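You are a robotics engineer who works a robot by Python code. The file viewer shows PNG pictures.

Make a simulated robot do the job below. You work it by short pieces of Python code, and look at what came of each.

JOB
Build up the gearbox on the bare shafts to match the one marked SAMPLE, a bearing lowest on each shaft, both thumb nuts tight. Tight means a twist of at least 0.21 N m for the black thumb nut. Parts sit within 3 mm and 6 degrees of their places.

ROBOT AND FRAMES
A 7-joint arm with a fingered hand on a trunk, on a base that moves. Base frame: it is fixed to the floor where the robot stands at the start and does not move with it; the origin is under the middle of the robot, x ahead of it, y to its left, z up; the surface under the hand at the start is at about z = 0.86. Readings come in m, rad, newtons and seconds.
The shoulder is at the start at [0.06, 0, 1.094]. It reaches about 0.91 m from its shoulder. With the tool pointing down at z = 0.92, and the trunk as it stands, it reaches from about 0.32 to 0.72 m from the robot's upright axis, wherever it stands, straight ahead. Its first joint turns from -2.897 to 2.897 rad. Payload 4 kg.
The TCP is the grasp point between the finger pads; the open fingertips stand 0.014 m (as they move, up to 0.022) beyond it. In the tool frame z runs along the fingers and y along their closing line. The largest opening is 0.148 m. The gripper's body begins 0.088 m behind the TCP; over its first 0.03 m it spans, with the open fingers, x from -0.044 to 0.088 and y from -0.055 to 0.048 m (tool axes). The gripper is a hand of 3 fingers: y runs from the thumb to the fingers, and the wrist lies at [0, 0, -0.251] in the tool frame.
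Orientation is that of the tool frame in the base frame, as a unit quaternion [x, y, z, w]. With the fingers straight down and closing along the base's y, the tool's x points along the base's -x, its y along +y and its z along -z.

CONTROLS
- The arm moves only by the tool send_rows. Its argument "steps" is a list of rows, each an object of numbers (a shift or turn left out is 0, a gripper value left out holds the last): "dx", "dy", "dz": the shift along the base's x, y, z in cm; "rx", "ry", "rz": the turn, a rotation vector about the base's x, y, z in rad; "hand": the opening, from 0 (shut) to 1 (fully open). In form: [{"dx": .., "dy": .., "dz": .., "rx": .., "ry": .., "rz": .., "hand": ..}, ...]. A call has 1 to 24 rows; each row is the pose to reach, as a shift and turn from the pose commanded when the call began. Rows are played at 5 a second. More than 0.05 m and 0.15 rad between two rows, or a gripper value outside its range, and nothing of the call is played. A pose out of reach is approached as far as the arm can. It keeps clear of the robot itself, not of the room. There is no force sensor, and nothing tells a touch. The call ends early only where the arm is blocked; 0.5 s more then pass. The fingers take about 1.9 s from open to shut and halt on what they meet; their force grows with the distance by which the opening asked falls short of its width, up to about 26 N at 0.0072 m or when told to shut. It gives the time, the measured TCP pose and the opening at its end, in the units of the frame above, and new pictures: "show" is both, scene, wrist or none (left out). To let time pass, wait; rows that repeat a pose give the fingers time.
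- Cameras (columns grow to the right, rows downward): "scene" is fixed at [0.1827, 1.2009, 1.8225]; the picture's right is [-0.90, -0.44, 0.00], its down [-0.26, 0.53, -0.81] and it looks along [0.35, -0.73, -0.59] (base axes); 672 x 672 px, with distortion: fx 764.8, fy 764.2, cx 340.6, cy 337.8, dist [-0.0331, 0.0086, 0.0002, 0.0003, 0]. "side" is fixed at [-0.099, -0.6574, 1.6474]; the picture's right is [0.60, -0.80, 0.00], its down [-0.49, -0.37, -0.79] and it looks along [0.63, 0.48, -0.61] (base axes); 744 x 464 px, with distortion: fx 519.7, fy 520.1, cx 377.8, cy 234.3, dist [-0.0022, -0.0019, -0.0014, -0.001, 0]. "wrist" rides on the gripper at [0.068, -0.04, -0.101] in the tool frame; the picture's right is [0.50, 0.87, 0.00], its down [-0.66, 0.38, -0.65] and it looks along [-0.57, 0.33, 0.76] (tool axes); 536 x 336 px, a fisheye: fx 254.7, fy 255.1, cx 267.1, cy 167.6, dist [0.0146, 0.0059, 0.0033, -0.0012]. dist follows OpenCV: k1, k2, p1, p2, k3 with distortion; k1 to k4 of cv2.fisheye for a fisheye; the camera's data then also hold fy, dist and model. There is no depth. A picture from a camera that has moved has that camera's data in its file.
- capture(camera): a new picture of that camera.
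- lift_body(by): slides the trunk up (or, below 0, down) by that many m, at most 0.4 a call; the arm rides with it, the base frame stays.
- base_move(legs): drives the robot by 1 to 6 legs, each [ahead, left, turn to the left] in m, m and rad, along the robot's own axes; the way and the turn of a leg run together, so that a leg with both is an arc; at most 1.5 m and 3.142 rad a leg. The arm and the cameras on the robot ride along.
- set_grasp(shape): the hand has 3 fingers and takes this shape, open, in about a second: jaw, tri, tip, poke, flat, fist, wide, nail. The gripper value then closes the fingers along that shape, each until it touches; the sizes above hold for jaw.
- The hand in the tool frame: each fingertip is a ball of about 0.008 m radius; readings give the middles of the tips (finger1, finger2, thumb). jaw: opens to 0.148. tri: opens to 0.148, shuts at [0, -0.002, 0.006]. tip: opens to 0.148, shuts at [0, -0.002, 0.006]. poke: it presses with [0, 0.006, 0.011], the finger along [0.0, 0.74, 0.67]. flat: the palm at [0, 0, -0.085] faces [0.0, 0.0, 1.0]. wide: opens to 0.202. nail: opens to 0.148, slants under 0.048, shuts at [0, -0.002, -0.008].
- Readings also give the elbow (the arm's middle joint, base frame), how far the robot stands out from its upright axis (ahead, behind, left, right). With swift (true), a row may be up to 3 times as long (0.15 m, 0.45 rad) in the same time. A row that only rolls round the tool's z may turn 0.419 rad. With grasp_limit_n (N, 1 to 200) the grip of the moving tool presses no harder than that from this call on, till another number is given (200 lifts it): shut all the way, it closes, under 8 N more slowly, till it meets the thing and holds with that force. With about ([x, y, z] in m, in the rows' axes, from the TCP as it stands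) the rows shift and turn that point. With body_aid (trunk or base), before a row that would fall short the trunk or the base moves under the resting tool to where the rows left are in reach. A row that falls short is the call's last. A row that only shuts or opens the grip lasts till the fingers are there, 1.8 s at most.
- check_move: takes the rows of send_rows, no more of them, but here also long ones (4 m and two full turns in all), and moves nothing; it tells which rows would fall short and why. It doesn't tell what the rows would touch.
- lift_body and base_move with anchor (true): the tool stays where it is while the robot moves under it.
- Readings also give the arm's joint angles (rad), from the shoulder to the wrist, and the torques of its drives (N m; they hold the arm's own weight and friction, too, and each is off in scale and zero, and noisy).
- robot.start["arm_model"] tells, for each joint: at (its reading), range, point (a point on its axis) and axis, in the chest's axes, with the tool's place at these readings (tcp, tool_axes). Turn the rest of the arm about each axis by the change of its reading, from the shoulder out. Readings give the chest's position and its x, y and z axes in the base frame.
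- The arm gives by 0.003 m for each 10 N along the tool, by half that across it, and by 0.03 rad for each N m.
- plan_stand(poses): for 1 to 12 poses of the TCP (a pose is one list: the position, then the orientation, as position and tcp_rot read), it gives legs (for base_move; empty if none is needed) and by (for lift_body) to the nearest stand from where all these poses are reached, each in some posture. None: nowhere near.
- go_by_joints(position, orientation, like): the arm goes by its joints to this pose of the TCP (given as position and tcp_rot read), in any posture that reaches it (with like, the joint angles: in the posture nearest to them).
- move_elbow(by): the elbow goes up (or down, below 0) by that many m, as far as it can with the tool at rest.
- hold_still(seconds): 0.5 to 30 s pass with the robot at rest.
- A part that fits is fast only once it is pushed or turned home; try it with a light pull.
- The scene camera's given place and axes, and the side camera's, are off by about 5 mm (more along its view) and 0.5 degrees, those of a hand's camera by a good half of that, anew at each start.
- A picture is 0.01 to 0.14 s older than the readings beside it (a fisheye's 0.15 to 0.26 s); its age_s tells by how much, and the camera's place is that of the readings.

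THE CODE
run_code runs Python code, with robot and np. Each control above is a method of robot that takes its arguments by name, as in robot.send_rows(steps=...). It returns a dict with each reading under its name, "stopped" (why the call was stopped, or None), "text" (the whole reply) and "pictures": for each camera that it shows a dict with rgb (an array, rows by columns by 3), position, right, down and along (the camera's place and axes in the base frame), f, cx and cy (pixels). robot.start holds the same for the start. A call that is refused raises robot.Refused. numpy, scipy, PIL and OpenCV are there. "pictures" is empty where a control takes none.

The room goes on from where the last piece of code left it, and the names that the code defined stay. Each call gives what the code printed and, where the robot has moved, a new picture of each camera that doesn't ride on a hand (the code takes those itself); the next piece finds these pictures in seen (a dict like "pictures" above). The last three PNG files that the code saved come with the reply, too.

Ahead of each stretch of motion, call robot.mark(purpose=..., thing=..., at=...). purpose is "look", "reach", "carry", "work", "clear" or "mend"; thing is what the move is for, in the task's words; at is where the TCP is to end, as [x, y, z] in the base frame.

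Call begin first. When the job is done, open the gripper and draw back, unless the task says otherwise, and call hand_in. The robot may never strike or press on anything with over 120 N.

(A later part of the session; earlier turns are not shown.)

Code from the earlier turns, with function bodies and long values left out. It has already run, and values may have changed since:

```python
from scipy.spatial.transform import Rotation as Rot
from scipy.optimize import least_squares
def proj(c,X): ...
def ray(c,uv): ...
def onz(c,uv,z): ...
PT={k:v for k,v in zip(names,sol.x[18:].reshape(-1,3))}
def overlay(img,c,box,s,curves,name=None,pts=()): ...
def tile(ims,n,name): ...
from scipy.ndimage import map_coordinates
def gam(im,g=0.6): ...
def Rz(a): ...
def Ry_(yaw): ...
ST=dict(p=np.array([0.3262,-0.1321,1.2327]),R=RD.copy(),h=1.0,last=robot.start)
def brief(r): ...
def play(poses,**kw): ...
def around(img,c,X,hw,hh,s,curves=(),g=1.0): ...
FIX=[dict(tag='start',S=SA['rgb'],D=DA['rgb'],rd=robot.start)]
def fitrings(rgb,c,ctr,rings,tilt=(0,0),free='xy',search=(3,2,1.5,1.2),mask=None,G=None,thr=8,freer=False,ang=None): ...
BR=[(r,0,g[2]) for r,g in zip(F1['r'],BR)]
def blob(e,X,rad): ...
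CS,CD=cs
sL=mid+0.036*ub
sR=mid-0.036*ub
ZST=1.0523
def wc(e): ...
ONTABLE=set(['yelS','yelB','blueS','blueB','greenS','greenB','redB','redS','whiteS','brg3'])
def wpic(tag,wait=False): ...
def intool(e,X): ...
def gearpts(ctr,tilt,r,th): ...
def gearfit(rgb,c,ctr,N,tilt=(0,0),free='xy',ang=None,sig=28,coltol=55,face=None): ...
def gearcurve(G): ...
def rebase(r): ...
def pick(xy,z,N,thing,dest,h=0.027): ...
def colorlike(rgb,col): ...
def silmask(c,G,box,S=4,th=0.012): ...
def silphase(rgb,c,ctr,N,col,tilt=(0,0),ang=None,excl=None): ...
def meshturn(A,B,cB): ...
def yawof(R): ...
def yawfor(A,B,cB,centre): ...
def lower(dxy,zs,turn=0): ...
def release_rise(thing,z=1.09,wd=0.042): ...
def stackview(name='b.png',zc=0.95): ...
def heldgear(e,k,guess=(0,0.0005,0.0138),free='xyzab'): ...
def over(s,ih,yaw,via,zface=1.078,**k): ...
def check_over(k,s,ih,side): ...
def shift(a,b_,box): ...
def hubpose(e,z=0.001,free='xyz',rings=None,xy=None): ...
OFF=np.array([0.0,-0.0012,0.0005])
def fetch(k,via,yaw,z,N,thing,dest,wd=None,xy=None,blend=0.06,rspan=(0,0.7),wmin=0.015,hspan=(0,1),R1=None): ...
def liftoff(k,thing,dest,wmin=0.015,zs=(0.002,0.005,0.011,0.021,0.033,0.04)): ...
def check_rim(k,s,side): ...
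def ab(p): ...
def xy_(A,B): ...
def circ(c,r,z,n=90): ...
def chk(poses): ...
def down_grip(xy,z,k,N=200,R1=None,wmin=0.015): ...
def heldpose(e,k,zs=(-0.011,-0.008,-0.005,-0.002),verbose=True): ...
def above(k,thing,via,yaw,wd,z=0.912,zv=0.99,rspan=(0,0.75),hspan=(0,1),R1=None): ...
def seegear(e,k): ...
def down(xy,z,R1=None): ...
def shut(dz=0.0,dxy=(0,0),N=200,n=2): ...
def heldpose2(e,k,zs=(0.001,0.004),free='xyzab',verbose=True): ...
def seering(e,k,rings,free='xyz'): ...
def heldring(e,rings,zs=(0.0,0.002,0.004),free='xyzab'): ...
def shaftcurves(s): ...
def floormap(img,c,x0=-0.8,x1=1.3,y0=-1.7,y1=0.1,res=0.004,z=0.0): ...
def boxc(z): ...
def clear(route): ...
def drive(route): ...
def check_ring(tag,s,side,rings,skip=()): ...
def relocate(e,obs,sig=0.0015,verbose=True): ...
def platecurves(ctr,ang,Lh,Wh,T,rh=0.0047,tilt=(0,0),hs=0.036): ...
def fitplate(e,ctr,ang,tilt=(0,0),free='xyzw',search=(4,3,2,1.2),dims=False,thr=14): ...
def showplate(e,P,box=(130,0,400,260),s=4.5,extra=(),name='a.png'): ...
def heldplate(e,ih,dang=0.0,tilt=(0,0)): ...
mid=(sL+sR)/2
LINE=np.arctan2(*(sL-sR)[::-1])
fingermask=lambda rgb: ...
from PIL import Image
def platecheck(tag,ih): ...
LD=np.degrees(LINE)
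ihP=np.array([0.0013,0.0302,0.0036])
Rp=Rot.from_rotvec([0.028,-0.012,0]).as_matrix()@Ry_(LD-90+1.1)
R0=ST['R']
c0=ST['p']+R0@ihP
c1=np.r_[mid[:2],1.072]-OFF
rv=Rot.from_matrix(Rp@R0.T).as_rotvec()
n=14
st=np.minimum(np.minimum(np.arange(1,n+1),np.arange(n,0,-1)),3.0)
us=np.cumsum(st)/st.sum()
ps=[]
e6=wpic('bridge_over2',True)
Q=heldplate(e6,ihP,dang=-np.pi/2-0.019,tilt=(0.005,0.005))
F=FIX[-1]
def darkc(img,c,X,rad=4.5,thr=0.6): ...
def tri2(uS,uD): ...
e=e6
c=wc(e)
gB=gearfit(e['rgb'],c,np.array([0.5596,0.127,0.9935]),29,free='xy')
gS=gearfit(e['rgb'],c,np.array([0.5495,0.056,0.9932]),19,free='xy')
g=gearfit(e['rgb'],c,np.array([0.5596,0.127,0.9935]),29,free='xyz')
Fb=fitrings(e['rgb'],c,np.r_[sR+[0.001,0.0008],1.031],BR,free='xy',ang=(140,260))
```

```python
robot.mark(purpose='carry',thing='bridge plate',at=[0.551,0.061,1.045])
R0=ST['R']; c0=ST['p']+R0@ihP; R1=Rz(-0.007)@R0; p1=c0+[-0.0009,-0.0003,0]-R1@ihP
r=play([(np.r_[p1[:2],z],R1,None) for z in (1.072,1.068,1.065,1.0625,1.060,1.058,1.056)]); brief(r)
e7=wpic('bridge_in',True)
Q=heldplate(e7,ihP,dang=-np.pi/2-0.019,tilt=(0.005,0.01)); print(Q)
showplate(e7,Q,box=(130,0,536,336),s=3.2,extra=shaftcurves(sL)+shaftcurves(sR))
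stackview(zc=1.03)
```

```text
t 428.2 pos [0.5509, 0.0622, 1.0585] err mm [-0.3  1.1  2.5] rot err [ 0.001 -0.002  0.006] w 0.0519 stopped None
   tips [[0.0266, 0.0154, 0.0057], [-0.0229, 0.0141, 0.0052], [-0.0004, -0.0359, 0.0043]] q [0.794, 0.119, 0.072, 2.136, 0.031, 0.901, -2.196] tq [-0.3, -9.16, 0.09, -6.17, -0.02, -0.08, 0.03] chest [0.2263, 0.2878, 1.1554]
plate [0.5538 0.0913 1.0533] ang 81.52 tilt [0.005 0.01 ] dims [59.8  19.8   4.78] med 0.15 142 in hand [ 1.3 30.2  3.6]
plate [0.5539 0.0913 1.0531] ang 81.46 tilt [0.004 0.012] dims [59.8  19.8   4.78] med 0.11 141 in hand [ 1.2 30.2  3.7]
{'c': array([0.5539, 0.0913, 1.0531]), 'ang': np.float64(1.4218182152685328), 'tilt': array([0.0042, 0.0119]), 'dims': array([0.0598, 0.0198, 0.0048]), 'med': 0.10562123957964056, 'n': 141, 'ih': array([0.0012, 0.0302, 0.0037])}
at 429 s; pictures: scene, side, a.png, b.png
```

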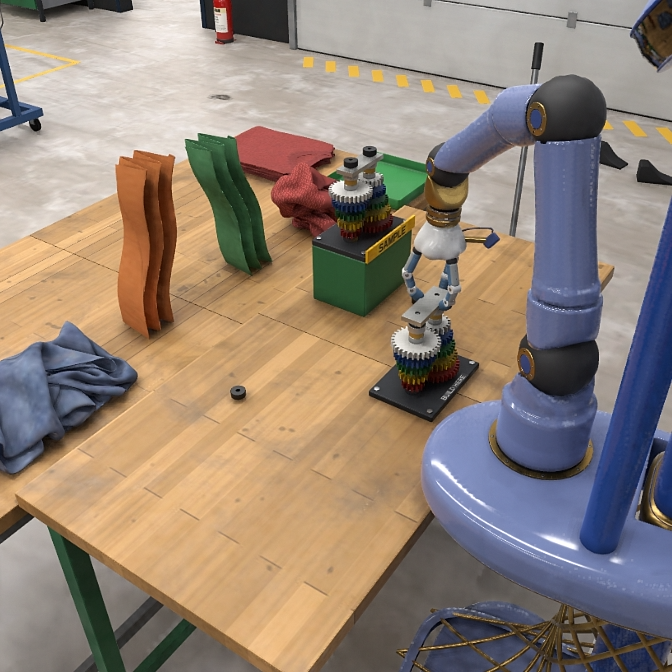

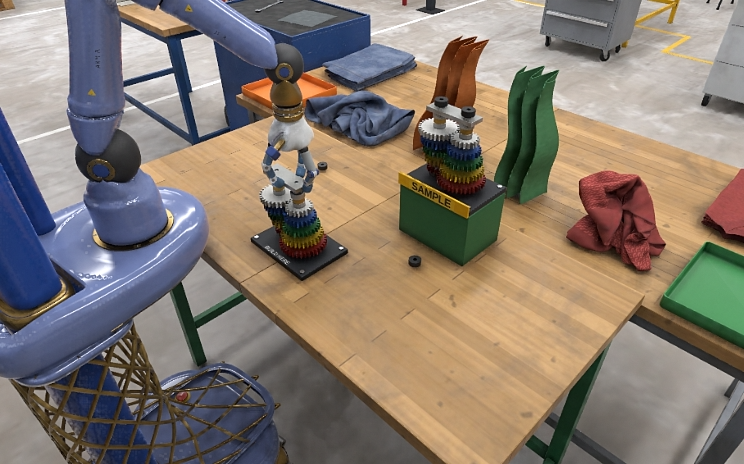

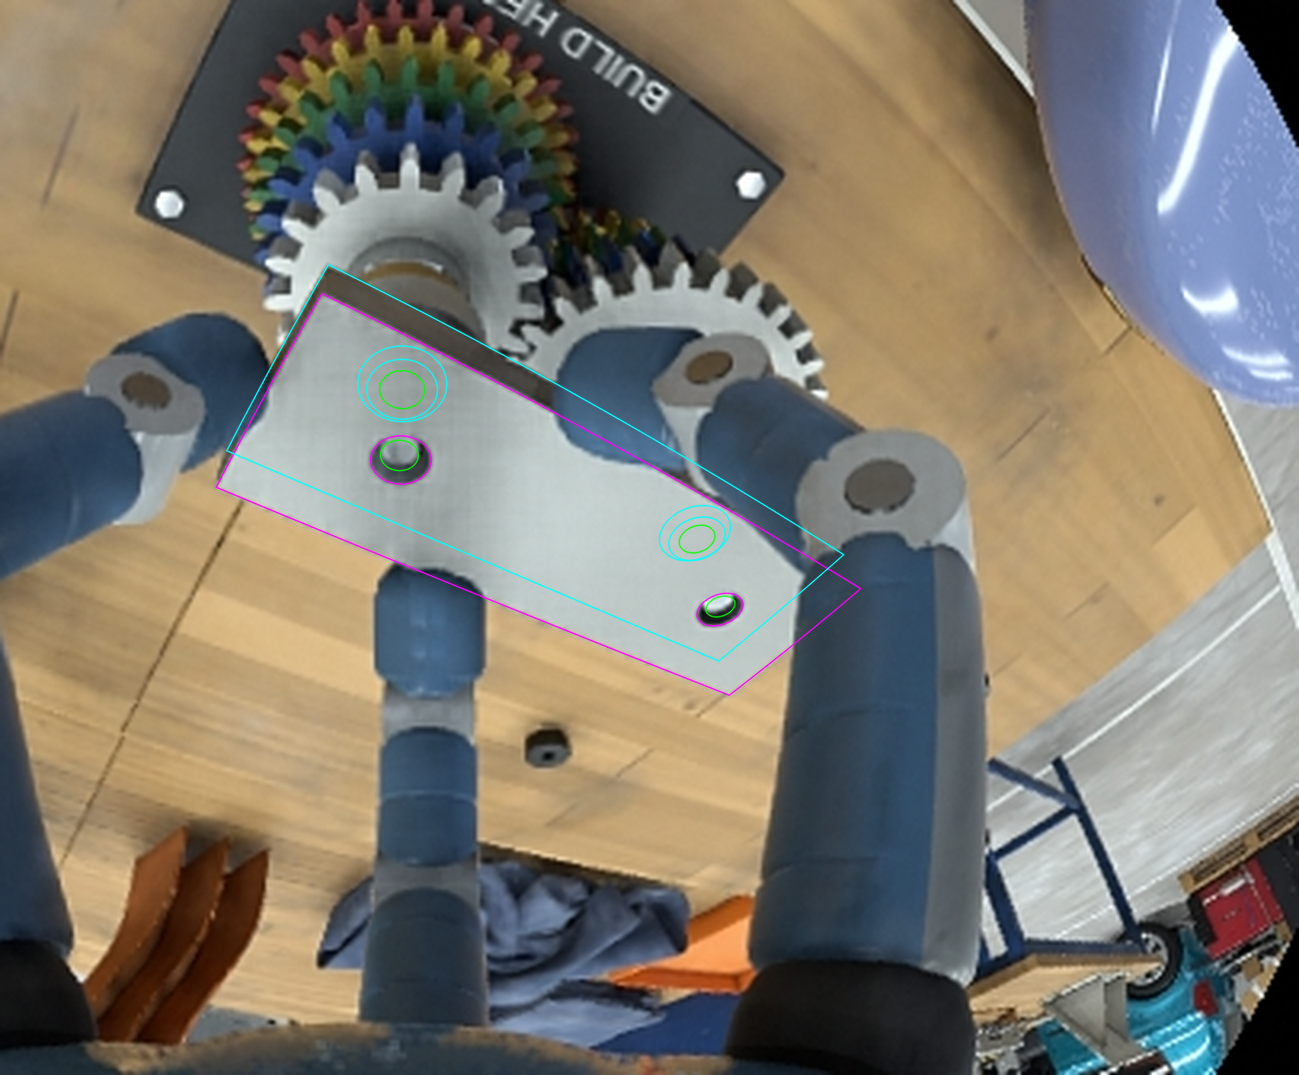

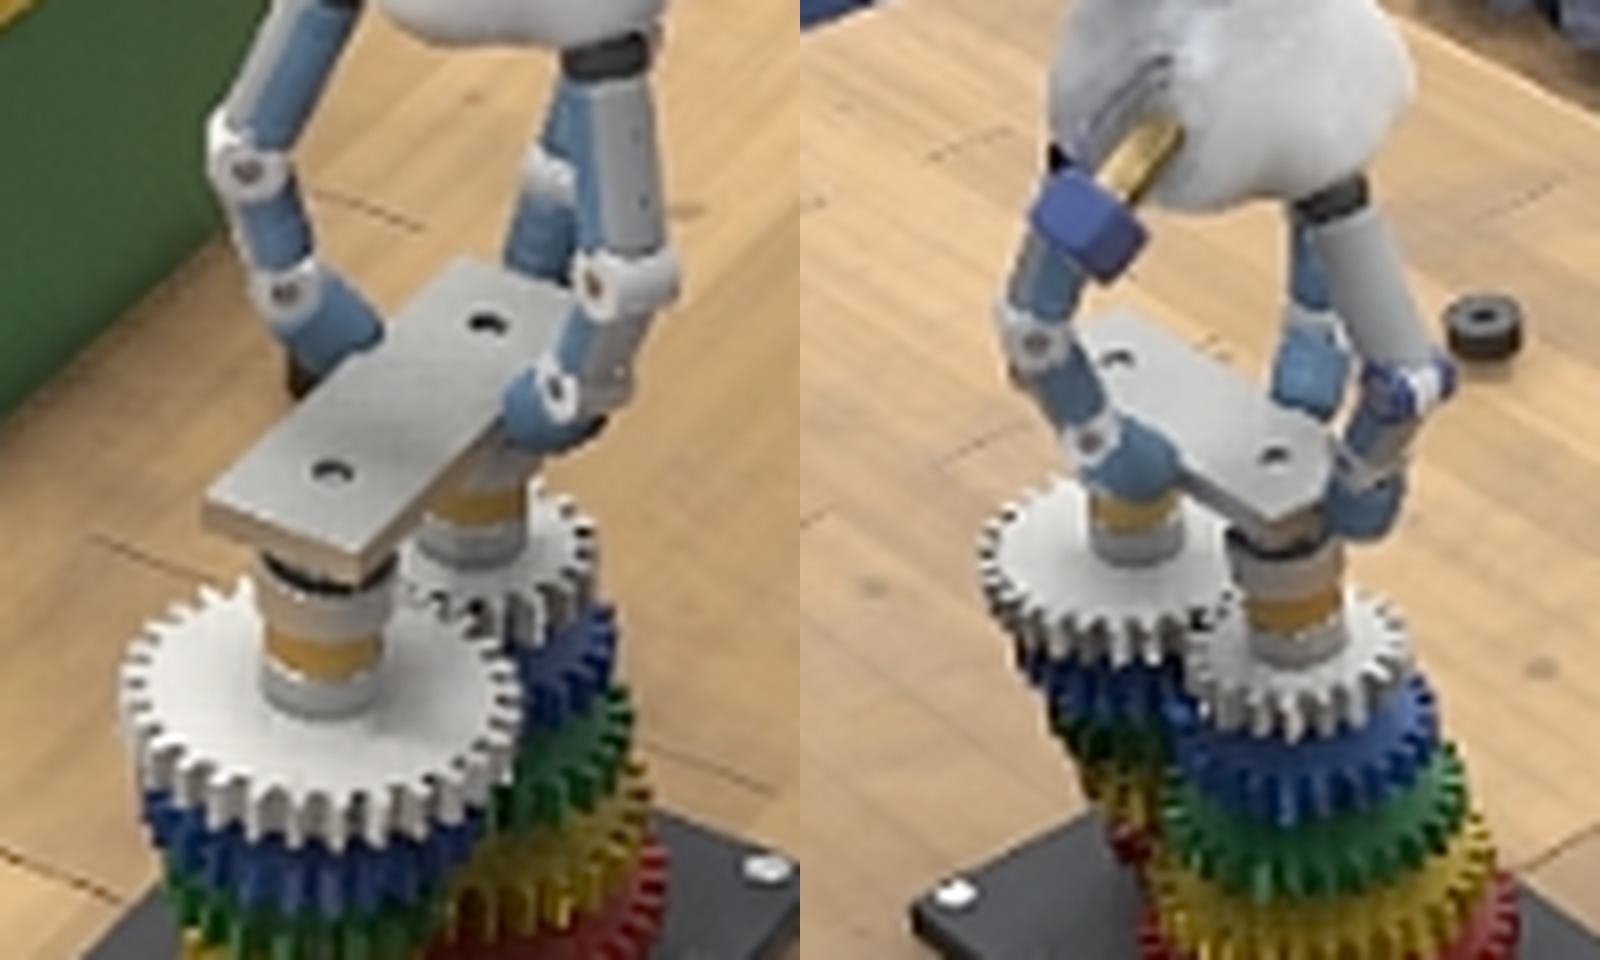

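```python
r=lower([0,0],(1.053,1.0495,1.0465,1.0445,1.0432))
e8=wpic('bridge_down')
Q=heldplate(e8,ihP,dang=-np.pi/2-0.019,tilt=(0.005,0.01)); print(Q)
release_rise('bridge plate',z=1.085,wd=0.072); brief(ST['last'])
e9=wpic('bridge_rel',True)
Q=fitplate(e9,np.r_[mid[:2]-OFF[:2],1.0415],LINE,free='xyw',search=(8,5,3)); Q=fitplate(e9,Q['c'],Q['ang'],free='xyzwab',search=(3,2,1.5,1.2))
showplate(e9,Q,box=(130,0,536,336),s=3.2,extra=shaftcurves(sL)+shaftcurves(sR))
stackview(zc=1.03)
```

```text
t 430.0 pos [0.5518, 0.062, 1.0463] err mm [0.6 0.9 3.1] rot err [ 0.005 -0.     0.006] w 0.0519 stopped None
   tips [[0.0266, 0.0154, 0.0057], [-0.0229, 0.0141, 0.0052], [-0.0004, -0.0359, 0.0043]] q [0.792, 0.14, 0.072, 2.152, 0.031, 0.86, -2.196] tq [-0.54, -9.11, 0.32, -5.18, 0.0, 0.08, 0.08] chest [0.2263, 0.2878, 1.1554]
plate [0.5541 0.0913 1.0405] ang 81.19 tilt [0.005 0.01 ] dims [59.8  19.8   4.78] med 0.2 151 in hand [ 1.  30.3  3.6]
plate [0.5539 0.0914 1.0407] ang 81.48 tilt [0.002 0.003] dims [59.8  19.8   4.78] med 0.15 144 in hand [ 1.2 30.3  3.4]
{'c': array([0.5539, 0.0914, 1.0407]), 'ang': np.float64(1.4220103728856814), 'tilt': array([0.0015, 0.0027]), 'dims': array([0.0598, 0.0198, 0.0048]), 'med': 0.14972323038268906, 'n': 144, 'ih': array([0.0012, 0.0303, 0.0034])}
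t 432.3 pos [0.551, 0.0612, 1.0875] err mm [-0.2  0.1  2.5] rot err [ 0.005 -0.     0.006] w 0.0719 stopped None
   tips [[0.0383, 0.0223, 0.0052], [-0.0373, 0.0222, 0.0065], [0.0, -0.0445, 0.0054]] q [0.791, 0.072, 0.068, 2.091, 0.035, 0.991, -2.196] tq [-0.11, -8.56, -0.07, -6.57, -0.02, 0.07, 0.05] chest [0.2264, 0.2877, 1.1554]
plate [0.5539 0.0906 1.0415] ang 81.61 tilt [0. 0.] dims [59.8  19.8   4.78] med 0.21 187 in hand [ 1.4 28.3 44.3]
plate [0.5541 0.0907 1.0412] ang 81.48 tilt [0.008 0.002] dims [59.8  19.8   4.78] med 0.11 180 in hand [ 1.3 28.4 44.6]
at 433 s; pictures: scene, side, a.png, b.png
```

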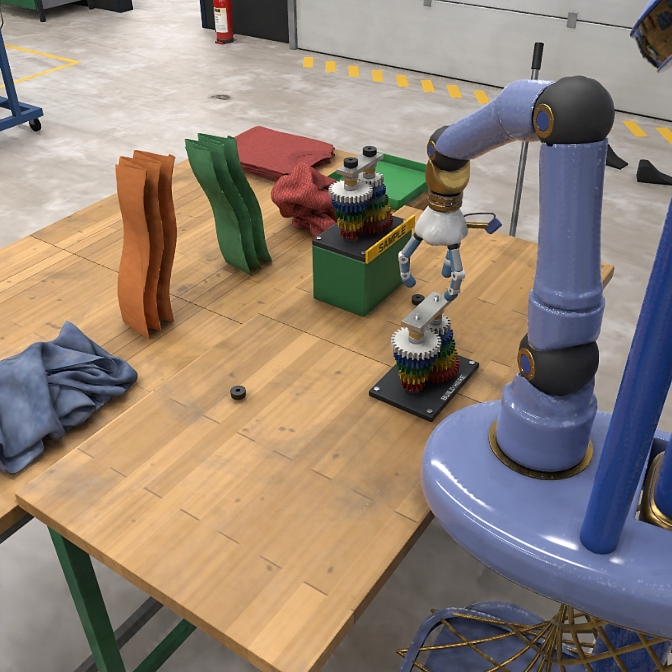

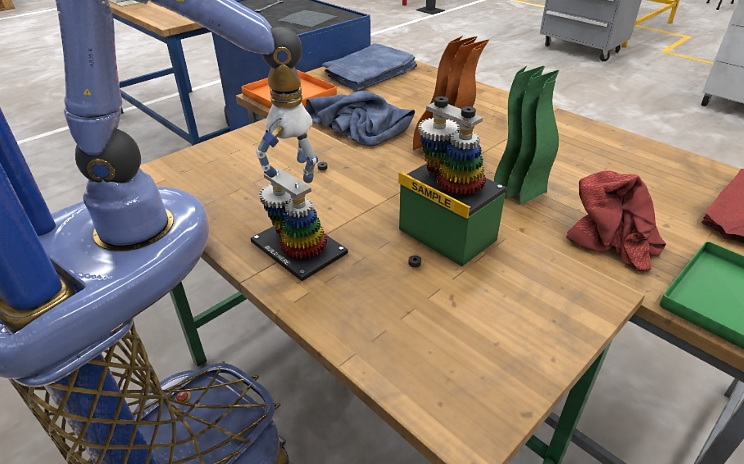

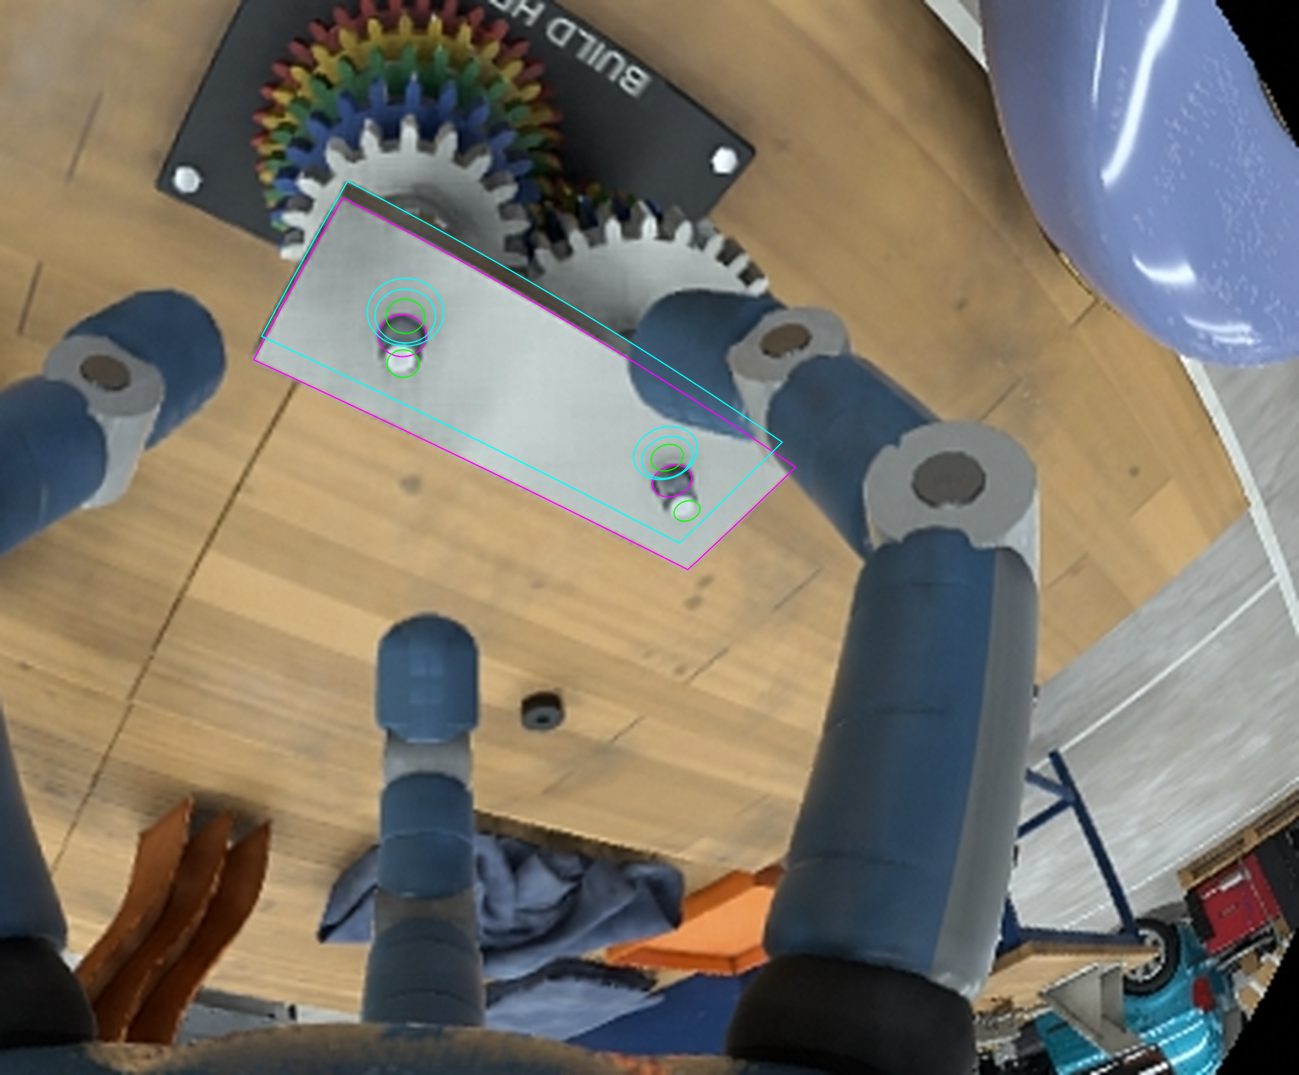

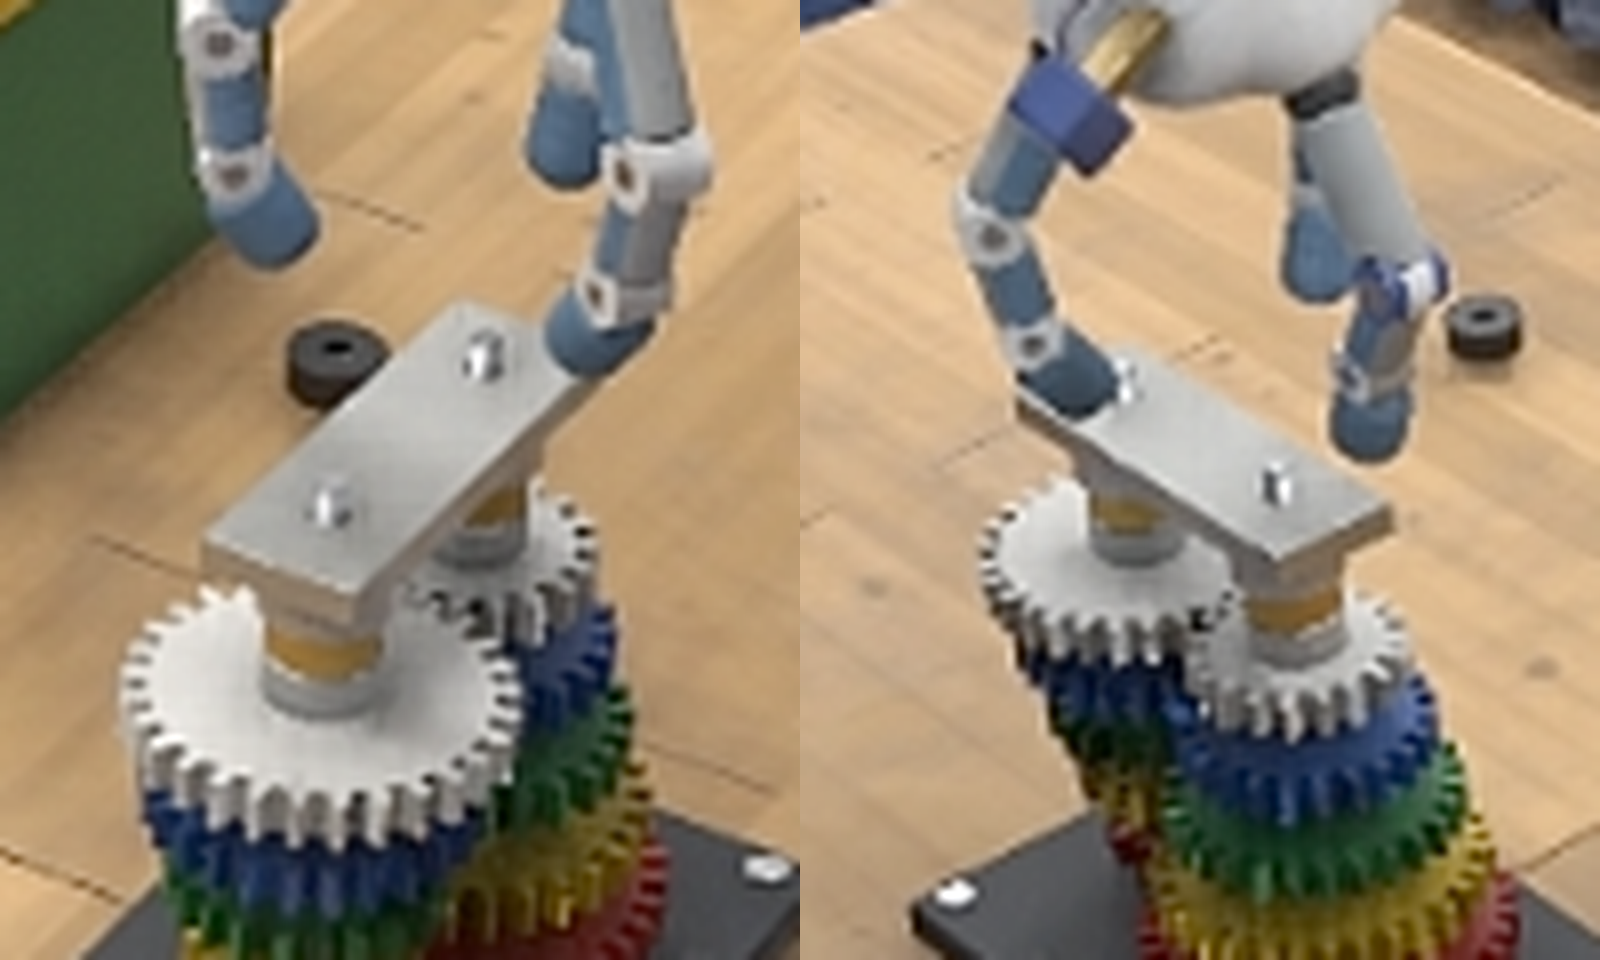

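```python
a=PT['nutA']
for yw in (0,10,20):
    print(yw); chk([(np.array([0.63,-0.10,1.07]),Ry_(yw/2-3)),(np.array([a[0]-0.01,a[1],0.97]),Ry_(yw)),(np.array([a[0],a[1],0.876]),Ry_(yw))])
print(ST['last']['text'])
print([ (j['range'],j['at']) for j in robot.start['arm_model']['joints']] if 'joints' in robot.start['arm_model'] else robot.start['arm_model'])
```

```text
0
every row is in reach
fingertips at the last pose, as now bent (base frame): [[0.629, -0.156, 0.873], [0.705, -0.155, 0.872], [0.668, -0.222, 0.871]]
10
every row is in reach
fingertips at the last pose, as now bent (base frame): [[0.626, -0.163, 0.873], [0.701, -0.149, 0.872], [0.675, -0.221, 0.871]]
20
every row is in reach
fingertips at the last pose, as now bent (base frame): [[0.624, -0.171, 0.873], [0.695, -0.144, 0.872], [0.683, -0.219, 0.871]]
t: 432.8
position: [0.551, 0.0612, 1.0874]
tcp_rot: [0.061, 0.998, 0.017, 0.005]
gripper_width: 0.0719
shape: jaw
fingertips: [[0.0383, 0.0223, 0.0052], [-0.0373, 0.0222, 0.0065], [0.0, -0.0445, 0.0054]]
joint angles: [0.791, 0.073, 0.068, 2.091, 0.035, 0.991, -2.196]
joint torques: [-0.29, -8.2, 0.03, -6.35, -0.04, 0.03, 0.06]
elbow: [0.3317, 0.2443, 1.4868]
trunk travel left (down, up): [-0.589, 0.001]
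robot x, y, heading: [0.2223, 0.2868, -0.007]
stands out: [0.398, 0.329, 0.322, 0.304]
chest position: [0.2263, 0.2878, 1.1554]
chest axes: [[1.0, -0.0029, 0.0], [0.0029, 1.0, 0.0], [0.0, 0.0, 1.0]]
{'at': [0.48415, -0.17994, 0.0199, 1.701, 0.00349, 1.62036, -2.03523], 'range': [[-2.86234, 2.86234], [-1.46608, 2.05949], [-2.56563, 2.56563], [0.03491, 2.56563], [-2.86234, 2.86234], [-2.00713, 2.00713], [-3.00197, 3.00197]], 'point': [[0.06, 0.0, -0.1617], [0.06, -0.0001, 0.0002], [0.044, 0.0084, 0.0995], [0.0388, 0.0119, 0.3379], [0.1297, -0.0335, 0.3795], [0.3261, -0.1319, 0.3904], [0.3261, -0.1319, 0.3204]], 'axis': [[0.0, 0.0, -1.0], [0.4655, 0.885, 0.0], [-0.1583, 0.0832, 0.9839], [0.4481, 0.894, -0.0035], [0.893, -0.4474, 0.0495], [0.4479, 0.8941, 0.0], [0.0, 0.0, -1.0]], 'slides': [False, False, False, False, False, False, False], 'tcp': [0.3261, -0.1319, 0.1397], 'tool_axes': [[-1.0, 0.0, 0.0], [0.0, 1.0, 0.0], [0.0, 0.0, -1.0]]}
at 433 s; pictures: scene, side
```

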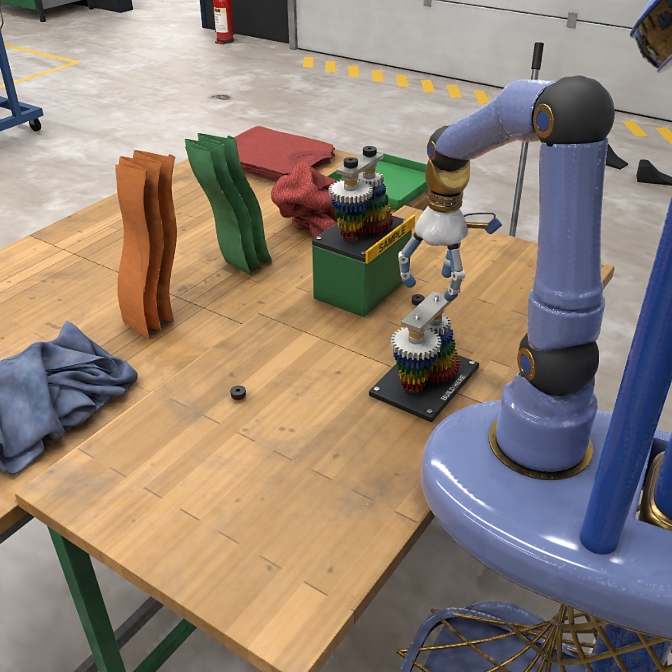

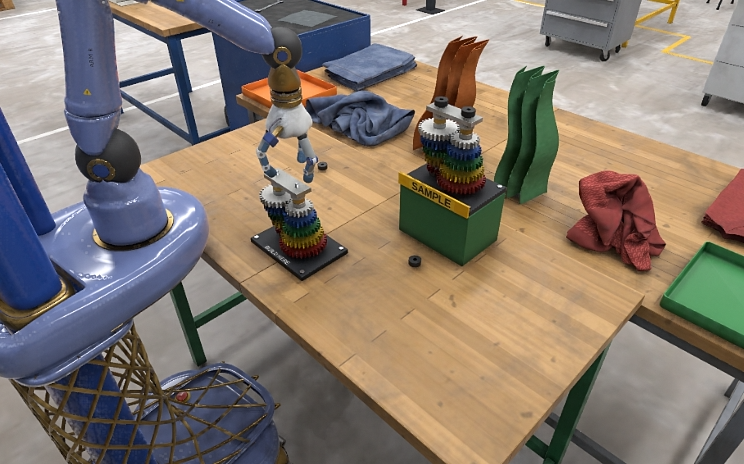

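```python
e=above('nutA','black thumb nut',[[0.60,-0.085,1.085]],12,0.046,z=0.912,zv=0.975,rspan=(0,0.7),hspan=(0.1,1))
e=wpic('nutA_above',True); eA=e
overlay(e['rgb'],wc(e),(150,40,390,230),5,[circ(PT['nutA'][:2]-OFF[:2],0.015,0.8778),circ(PT['nutA'][:2]-OFF[:2],0.015,0.8615),circ(PT['nutA'][:2]-OFF[:2],0.004,0.8778)],'a.png')
Image.fromarray(gam(e['rgb'],0.6)[80:170,215:315]).resize((1200,1080),Image.LANCZOS).save('b.png')
```

```text
t 435.3 pos [0.6682, -0.1771, 0.9142] err mm [0.1 1.3 2.2] rot err [0.006 0.001 0.007] w 0.0453 stopped None
   tips [[0.0273, 0.0163, 0.0057], [-0.0269, 0.0148, 0.0058], [-0.0002, -0.031, 0.0057]] q [0.942, 1.018, 0.12, 1.1, -0.113, 1.035, -2.611] tq [-0.52, -20.12, 0.42, -6.66, -0.13, -0.05, 0.07] chest [0.2264, 0.2876, 1.1553]
at 436 s; pictures: scene, side, a.png, b.png
```

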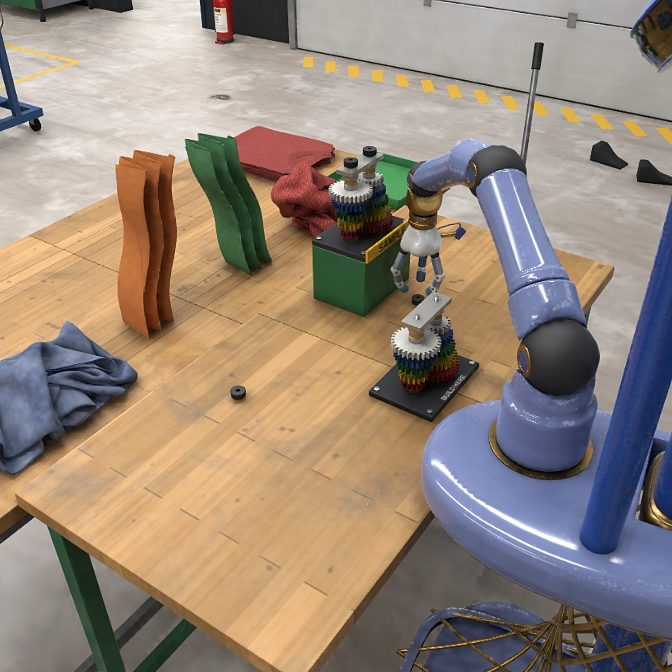

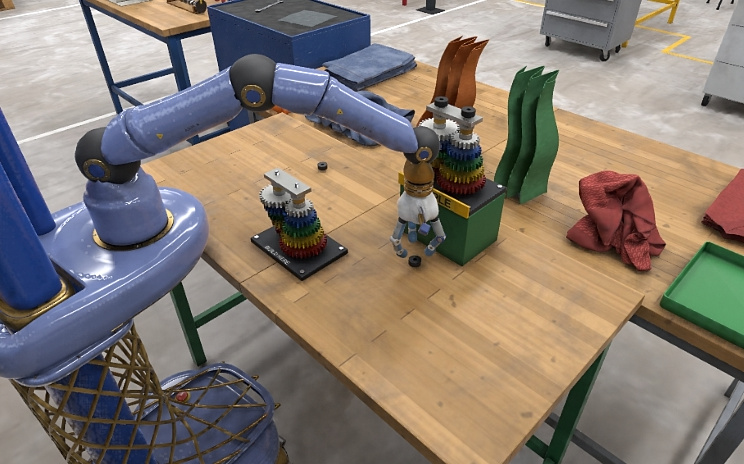

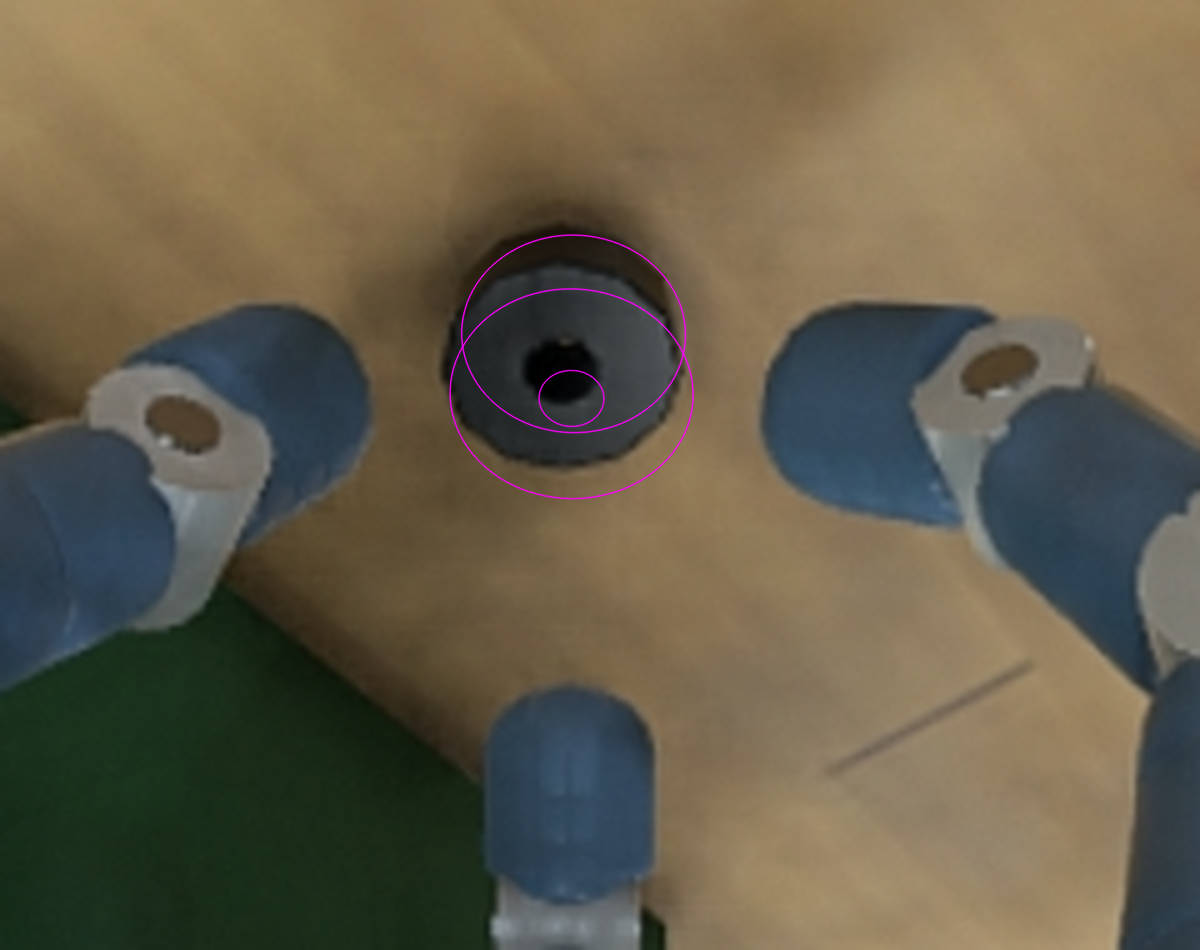

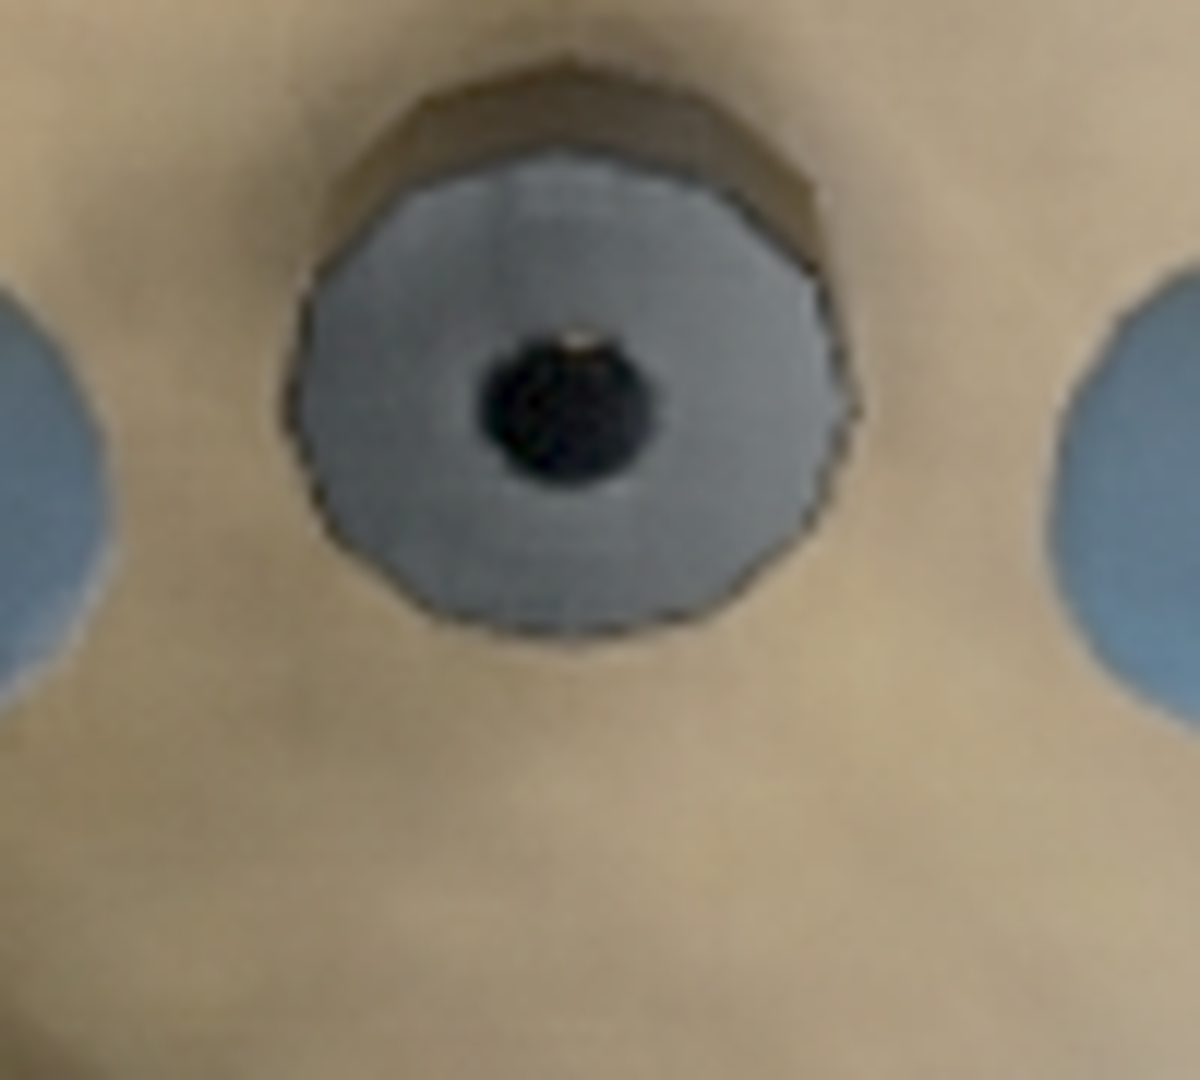

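```python
NUT=dict(R=0.015,H=0.012,rh=0.0046)
def nutmodel(x):
    """x: cx,cy,cz(top),a,b,phase,R,H,rh -> dict of 3D point sets"""
    n=np.array([x[3],x[4],1.]); n/=np.linalg.norm(n); u=np.array([1.,0,0]); u-=n*(u@n); u/=np.linalg.norm(u); v=np.cross(n,u)
    th=x[5]+np.arange(13)*np.pi/6; V=x[6]*(np.cos(th)[:,None]*u+np.sin(th)[:,None]*v)
    f=np.linspace(0.15,0.85,8); E=np.concatenate([V[i]+f[:,None]*(V[i+1]-V[i]) for i in range(12)])
    t=np.linspace(0,2*np.pi,48,endpoint=False); Hh=x[8]*(np.cos(t)[:,None]*u+np.sin(t)[:,None]*v)
    return dict(top=x[:3]+E,bot=x[:3]+E-n*x[7],hole=x[:3]+Hh,V=x[:3]+V,Vb=x[:3]+V-n*x[7],n=n)
def fitnut(e,ctr,ph=None,free='xyzp',tilt=(0,0),search=(4,3,2,1.2),held=False,c=None,verbose=True,bot=True):
    c=wc(e) if c is None else c; rgb=e['rgb'].astype(float); G=(rgb.mean(2)/255)**0.6*255; B=((rgb[...,2]+8)/(rgb[...,0]+8))*100
    m=None
    if held:
        from scipy.ndimage import binary_dilation,binary_opening
        m=binary_dilation(binary_opening((rgb[...,2]-rgb[...,0]>22)&(rgb[...,2]>1.45*rgb[...,0]),iterations=1),iterations=2)
    def run(ph0):
        x=np.r_[ctr,tilt,ph0,NUT['R'],NUT['H'],NUT['rh']].astype(float); idx=[i for i,k in enumerate('xyzabpRHh') if k in free]
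        for si,s in enumerate(search):
            M=nutmodel(x); obs=[]; dv=(c['t']-x[:3])[:2]; dv/=np.linalg.norm(dv); rad=(M['top']-x[:3])[:,:2]; rad/=np.linalg.norm(rad,axis=1)[:,None]; near=rad@dv
            for key,sel,img,pol,thr in (('top',near<0.1,G,0,10),('top',near>0.35,B,-1,6),('bot',(near>0.45)&bot,G,1,5),('hole',np.ones(48,bool),G,1,10)):
                P=M[key]; p=proj(c,P)
                if key=='hole': tg=np.roll(p,-1,0)-np.roll(p,1,0)
                else: tg=np.repeat(p[7::8]-p[0::8],8,axis=0)
                tg/=np.linalg.norm(tg,axis=1)[:,None]; nr=np.stack([tg[:,1],-tg[:,0]],1); nr*=np.sign(((p-p.mean(0))*nr).sum(1))[:,None]
                d=np.arange(-s-0.5,s+0.51,0.1); Qp=p[:,None]+d[None,:,None]*nr[:,None]
                Vv=map_coordinates(img,[Qp[...,1],Qp[...,0]],order=3,mode='nearest'); g=(Vv[:,10:]-Vv[:,:-10]); g=g*(pol if pol else 1); dd=d[5:-5]
                k=g.argmax(1); ok=sel&(g.max(1)>thr)&(k>0)&(k<len(dd)-1); q=p+dd[k][:,None]*nr
                if m is not None: qi=np.round(q).astype(int); ok&=~m[qi[:,1],qi[:,0]]
                obs.append((key,ok,q,nr))
            ii=idx if si>0 else [i for i in idx if i<2]
            def rs(y):
                xx=x.copy(); xx[ii]=y; M=nutmodel(xx)
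                return np.concatenate([((proj(c,M[k])-q)*nr).sum(1)[ok] for k,ok,q,nr in obs])
            so=least_squares(rs,x[ii],loss='cauchy',f_scale=0.3,x_scale=np.array([1e-3]*3+[0.05]*3+[1e-3]*3)[ii]); x[ii]=so.x
        return dict(x=x,c=x[:3].copy(),ph=x[5]%(np.pi/6),med=float(np.median(np.abs(so.fun))),rms=float(np.sqrt(np.mean(np.minimum(so.fun**2,0.5)))),n=len(so.fun))
    res=[run(p) for p in ([ph] if ph is not None else np.radians([0,7.5,15,22.5]))]; b=min(res,key=lambda r:r['rms']/np.sqrt(r['n']))
    b['ih']=intool(e,b['c'])
    if verbose: print('nut',b['c'].round(4),'tilt',b['x'][3:5].round(3),'phase',round(np.degrees(b['ph']),1),'R,H,rh',(b['x'][6:]*1000).round(2),'rms',round(b['rms'],2),b['n'],'in hand',(b['ih']*1000).round(1))
    return b
def shownut(e,N,name='a.png',hw=60,s=9,extra=(),g=0.65):
    M=nutmodel(N['x']); c=wc(e); u=proj(c,N['c'])[0]
    return overlay(gam(e['rgb'],g),c,(round(u[0])-hw,round(u[1])-hw,round(u[0])+hw,round(u[1])+hw),s,[M['V'],(M['Vb'],(0,255,255)),np.r_[M['hole'],M['hole'][:1]]]+list(extra),name)
e=eA; c=wc(e); X0=onz(c,np.array([[262.3,113.9]]),0.8735)[0]; print(X0)
N0=fitnut(e,X0,free='xyzpHh'); N1=fitnut(e,X0,N0['ph'],free='xypRHh'); shownut(e,N0)
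# fixed cameras: hole of nut A and B, and of the sample's nuts
s_=robot.capture(camera='scene')['pictures']['scene']['rgb']; d_=robot.capture(camera='side')['pictures']['side']['rgb']
def nc(xy,z,h): return [circ(xy,0.0148,z),(circ(xy,0.0148,z-h),(0,255,255))]
ims=[]
for k in ('nutA','nutB'):
    for im,cc in ((FIX[17]['S'],CS),(FIX[17]['D'],CD)): ims.append(around(im,cc,PT[k],14,14,14,nc(PT[k][:2],PT[k][2],0.016),g=0.6))
for k in ('smpL','smpR'):
    for im,cc in ((FIX[17]['S'],CS),(FIX[17]['D'],CD)): ims.append(around(im,cc,PT[k],14,14,14,nc(PT[k][:2],PT[k][2],0.016),g=0.6))
tile(ims,4,'b.png')
```

```text
[ 0.6677 -0.1801  0.8735]
nut [ 0.6673 -0.1808  0.8749] tilt [0. 0.] phase 12.7 R,H,rh [15.   11.75  4.45] rms 0.27 167 in hand [ 1.3 -2.2 37.1]
nut [ 0.6679 -0.1804  0.8735] tilt [0. 0.] phase 12.8 R,H,rh [15.15 11.87  4.5 ] rms 0.27 167 in hand [ 0.6 -1.9 38.5]
at 436 s; pictures: a.png, b.png
```

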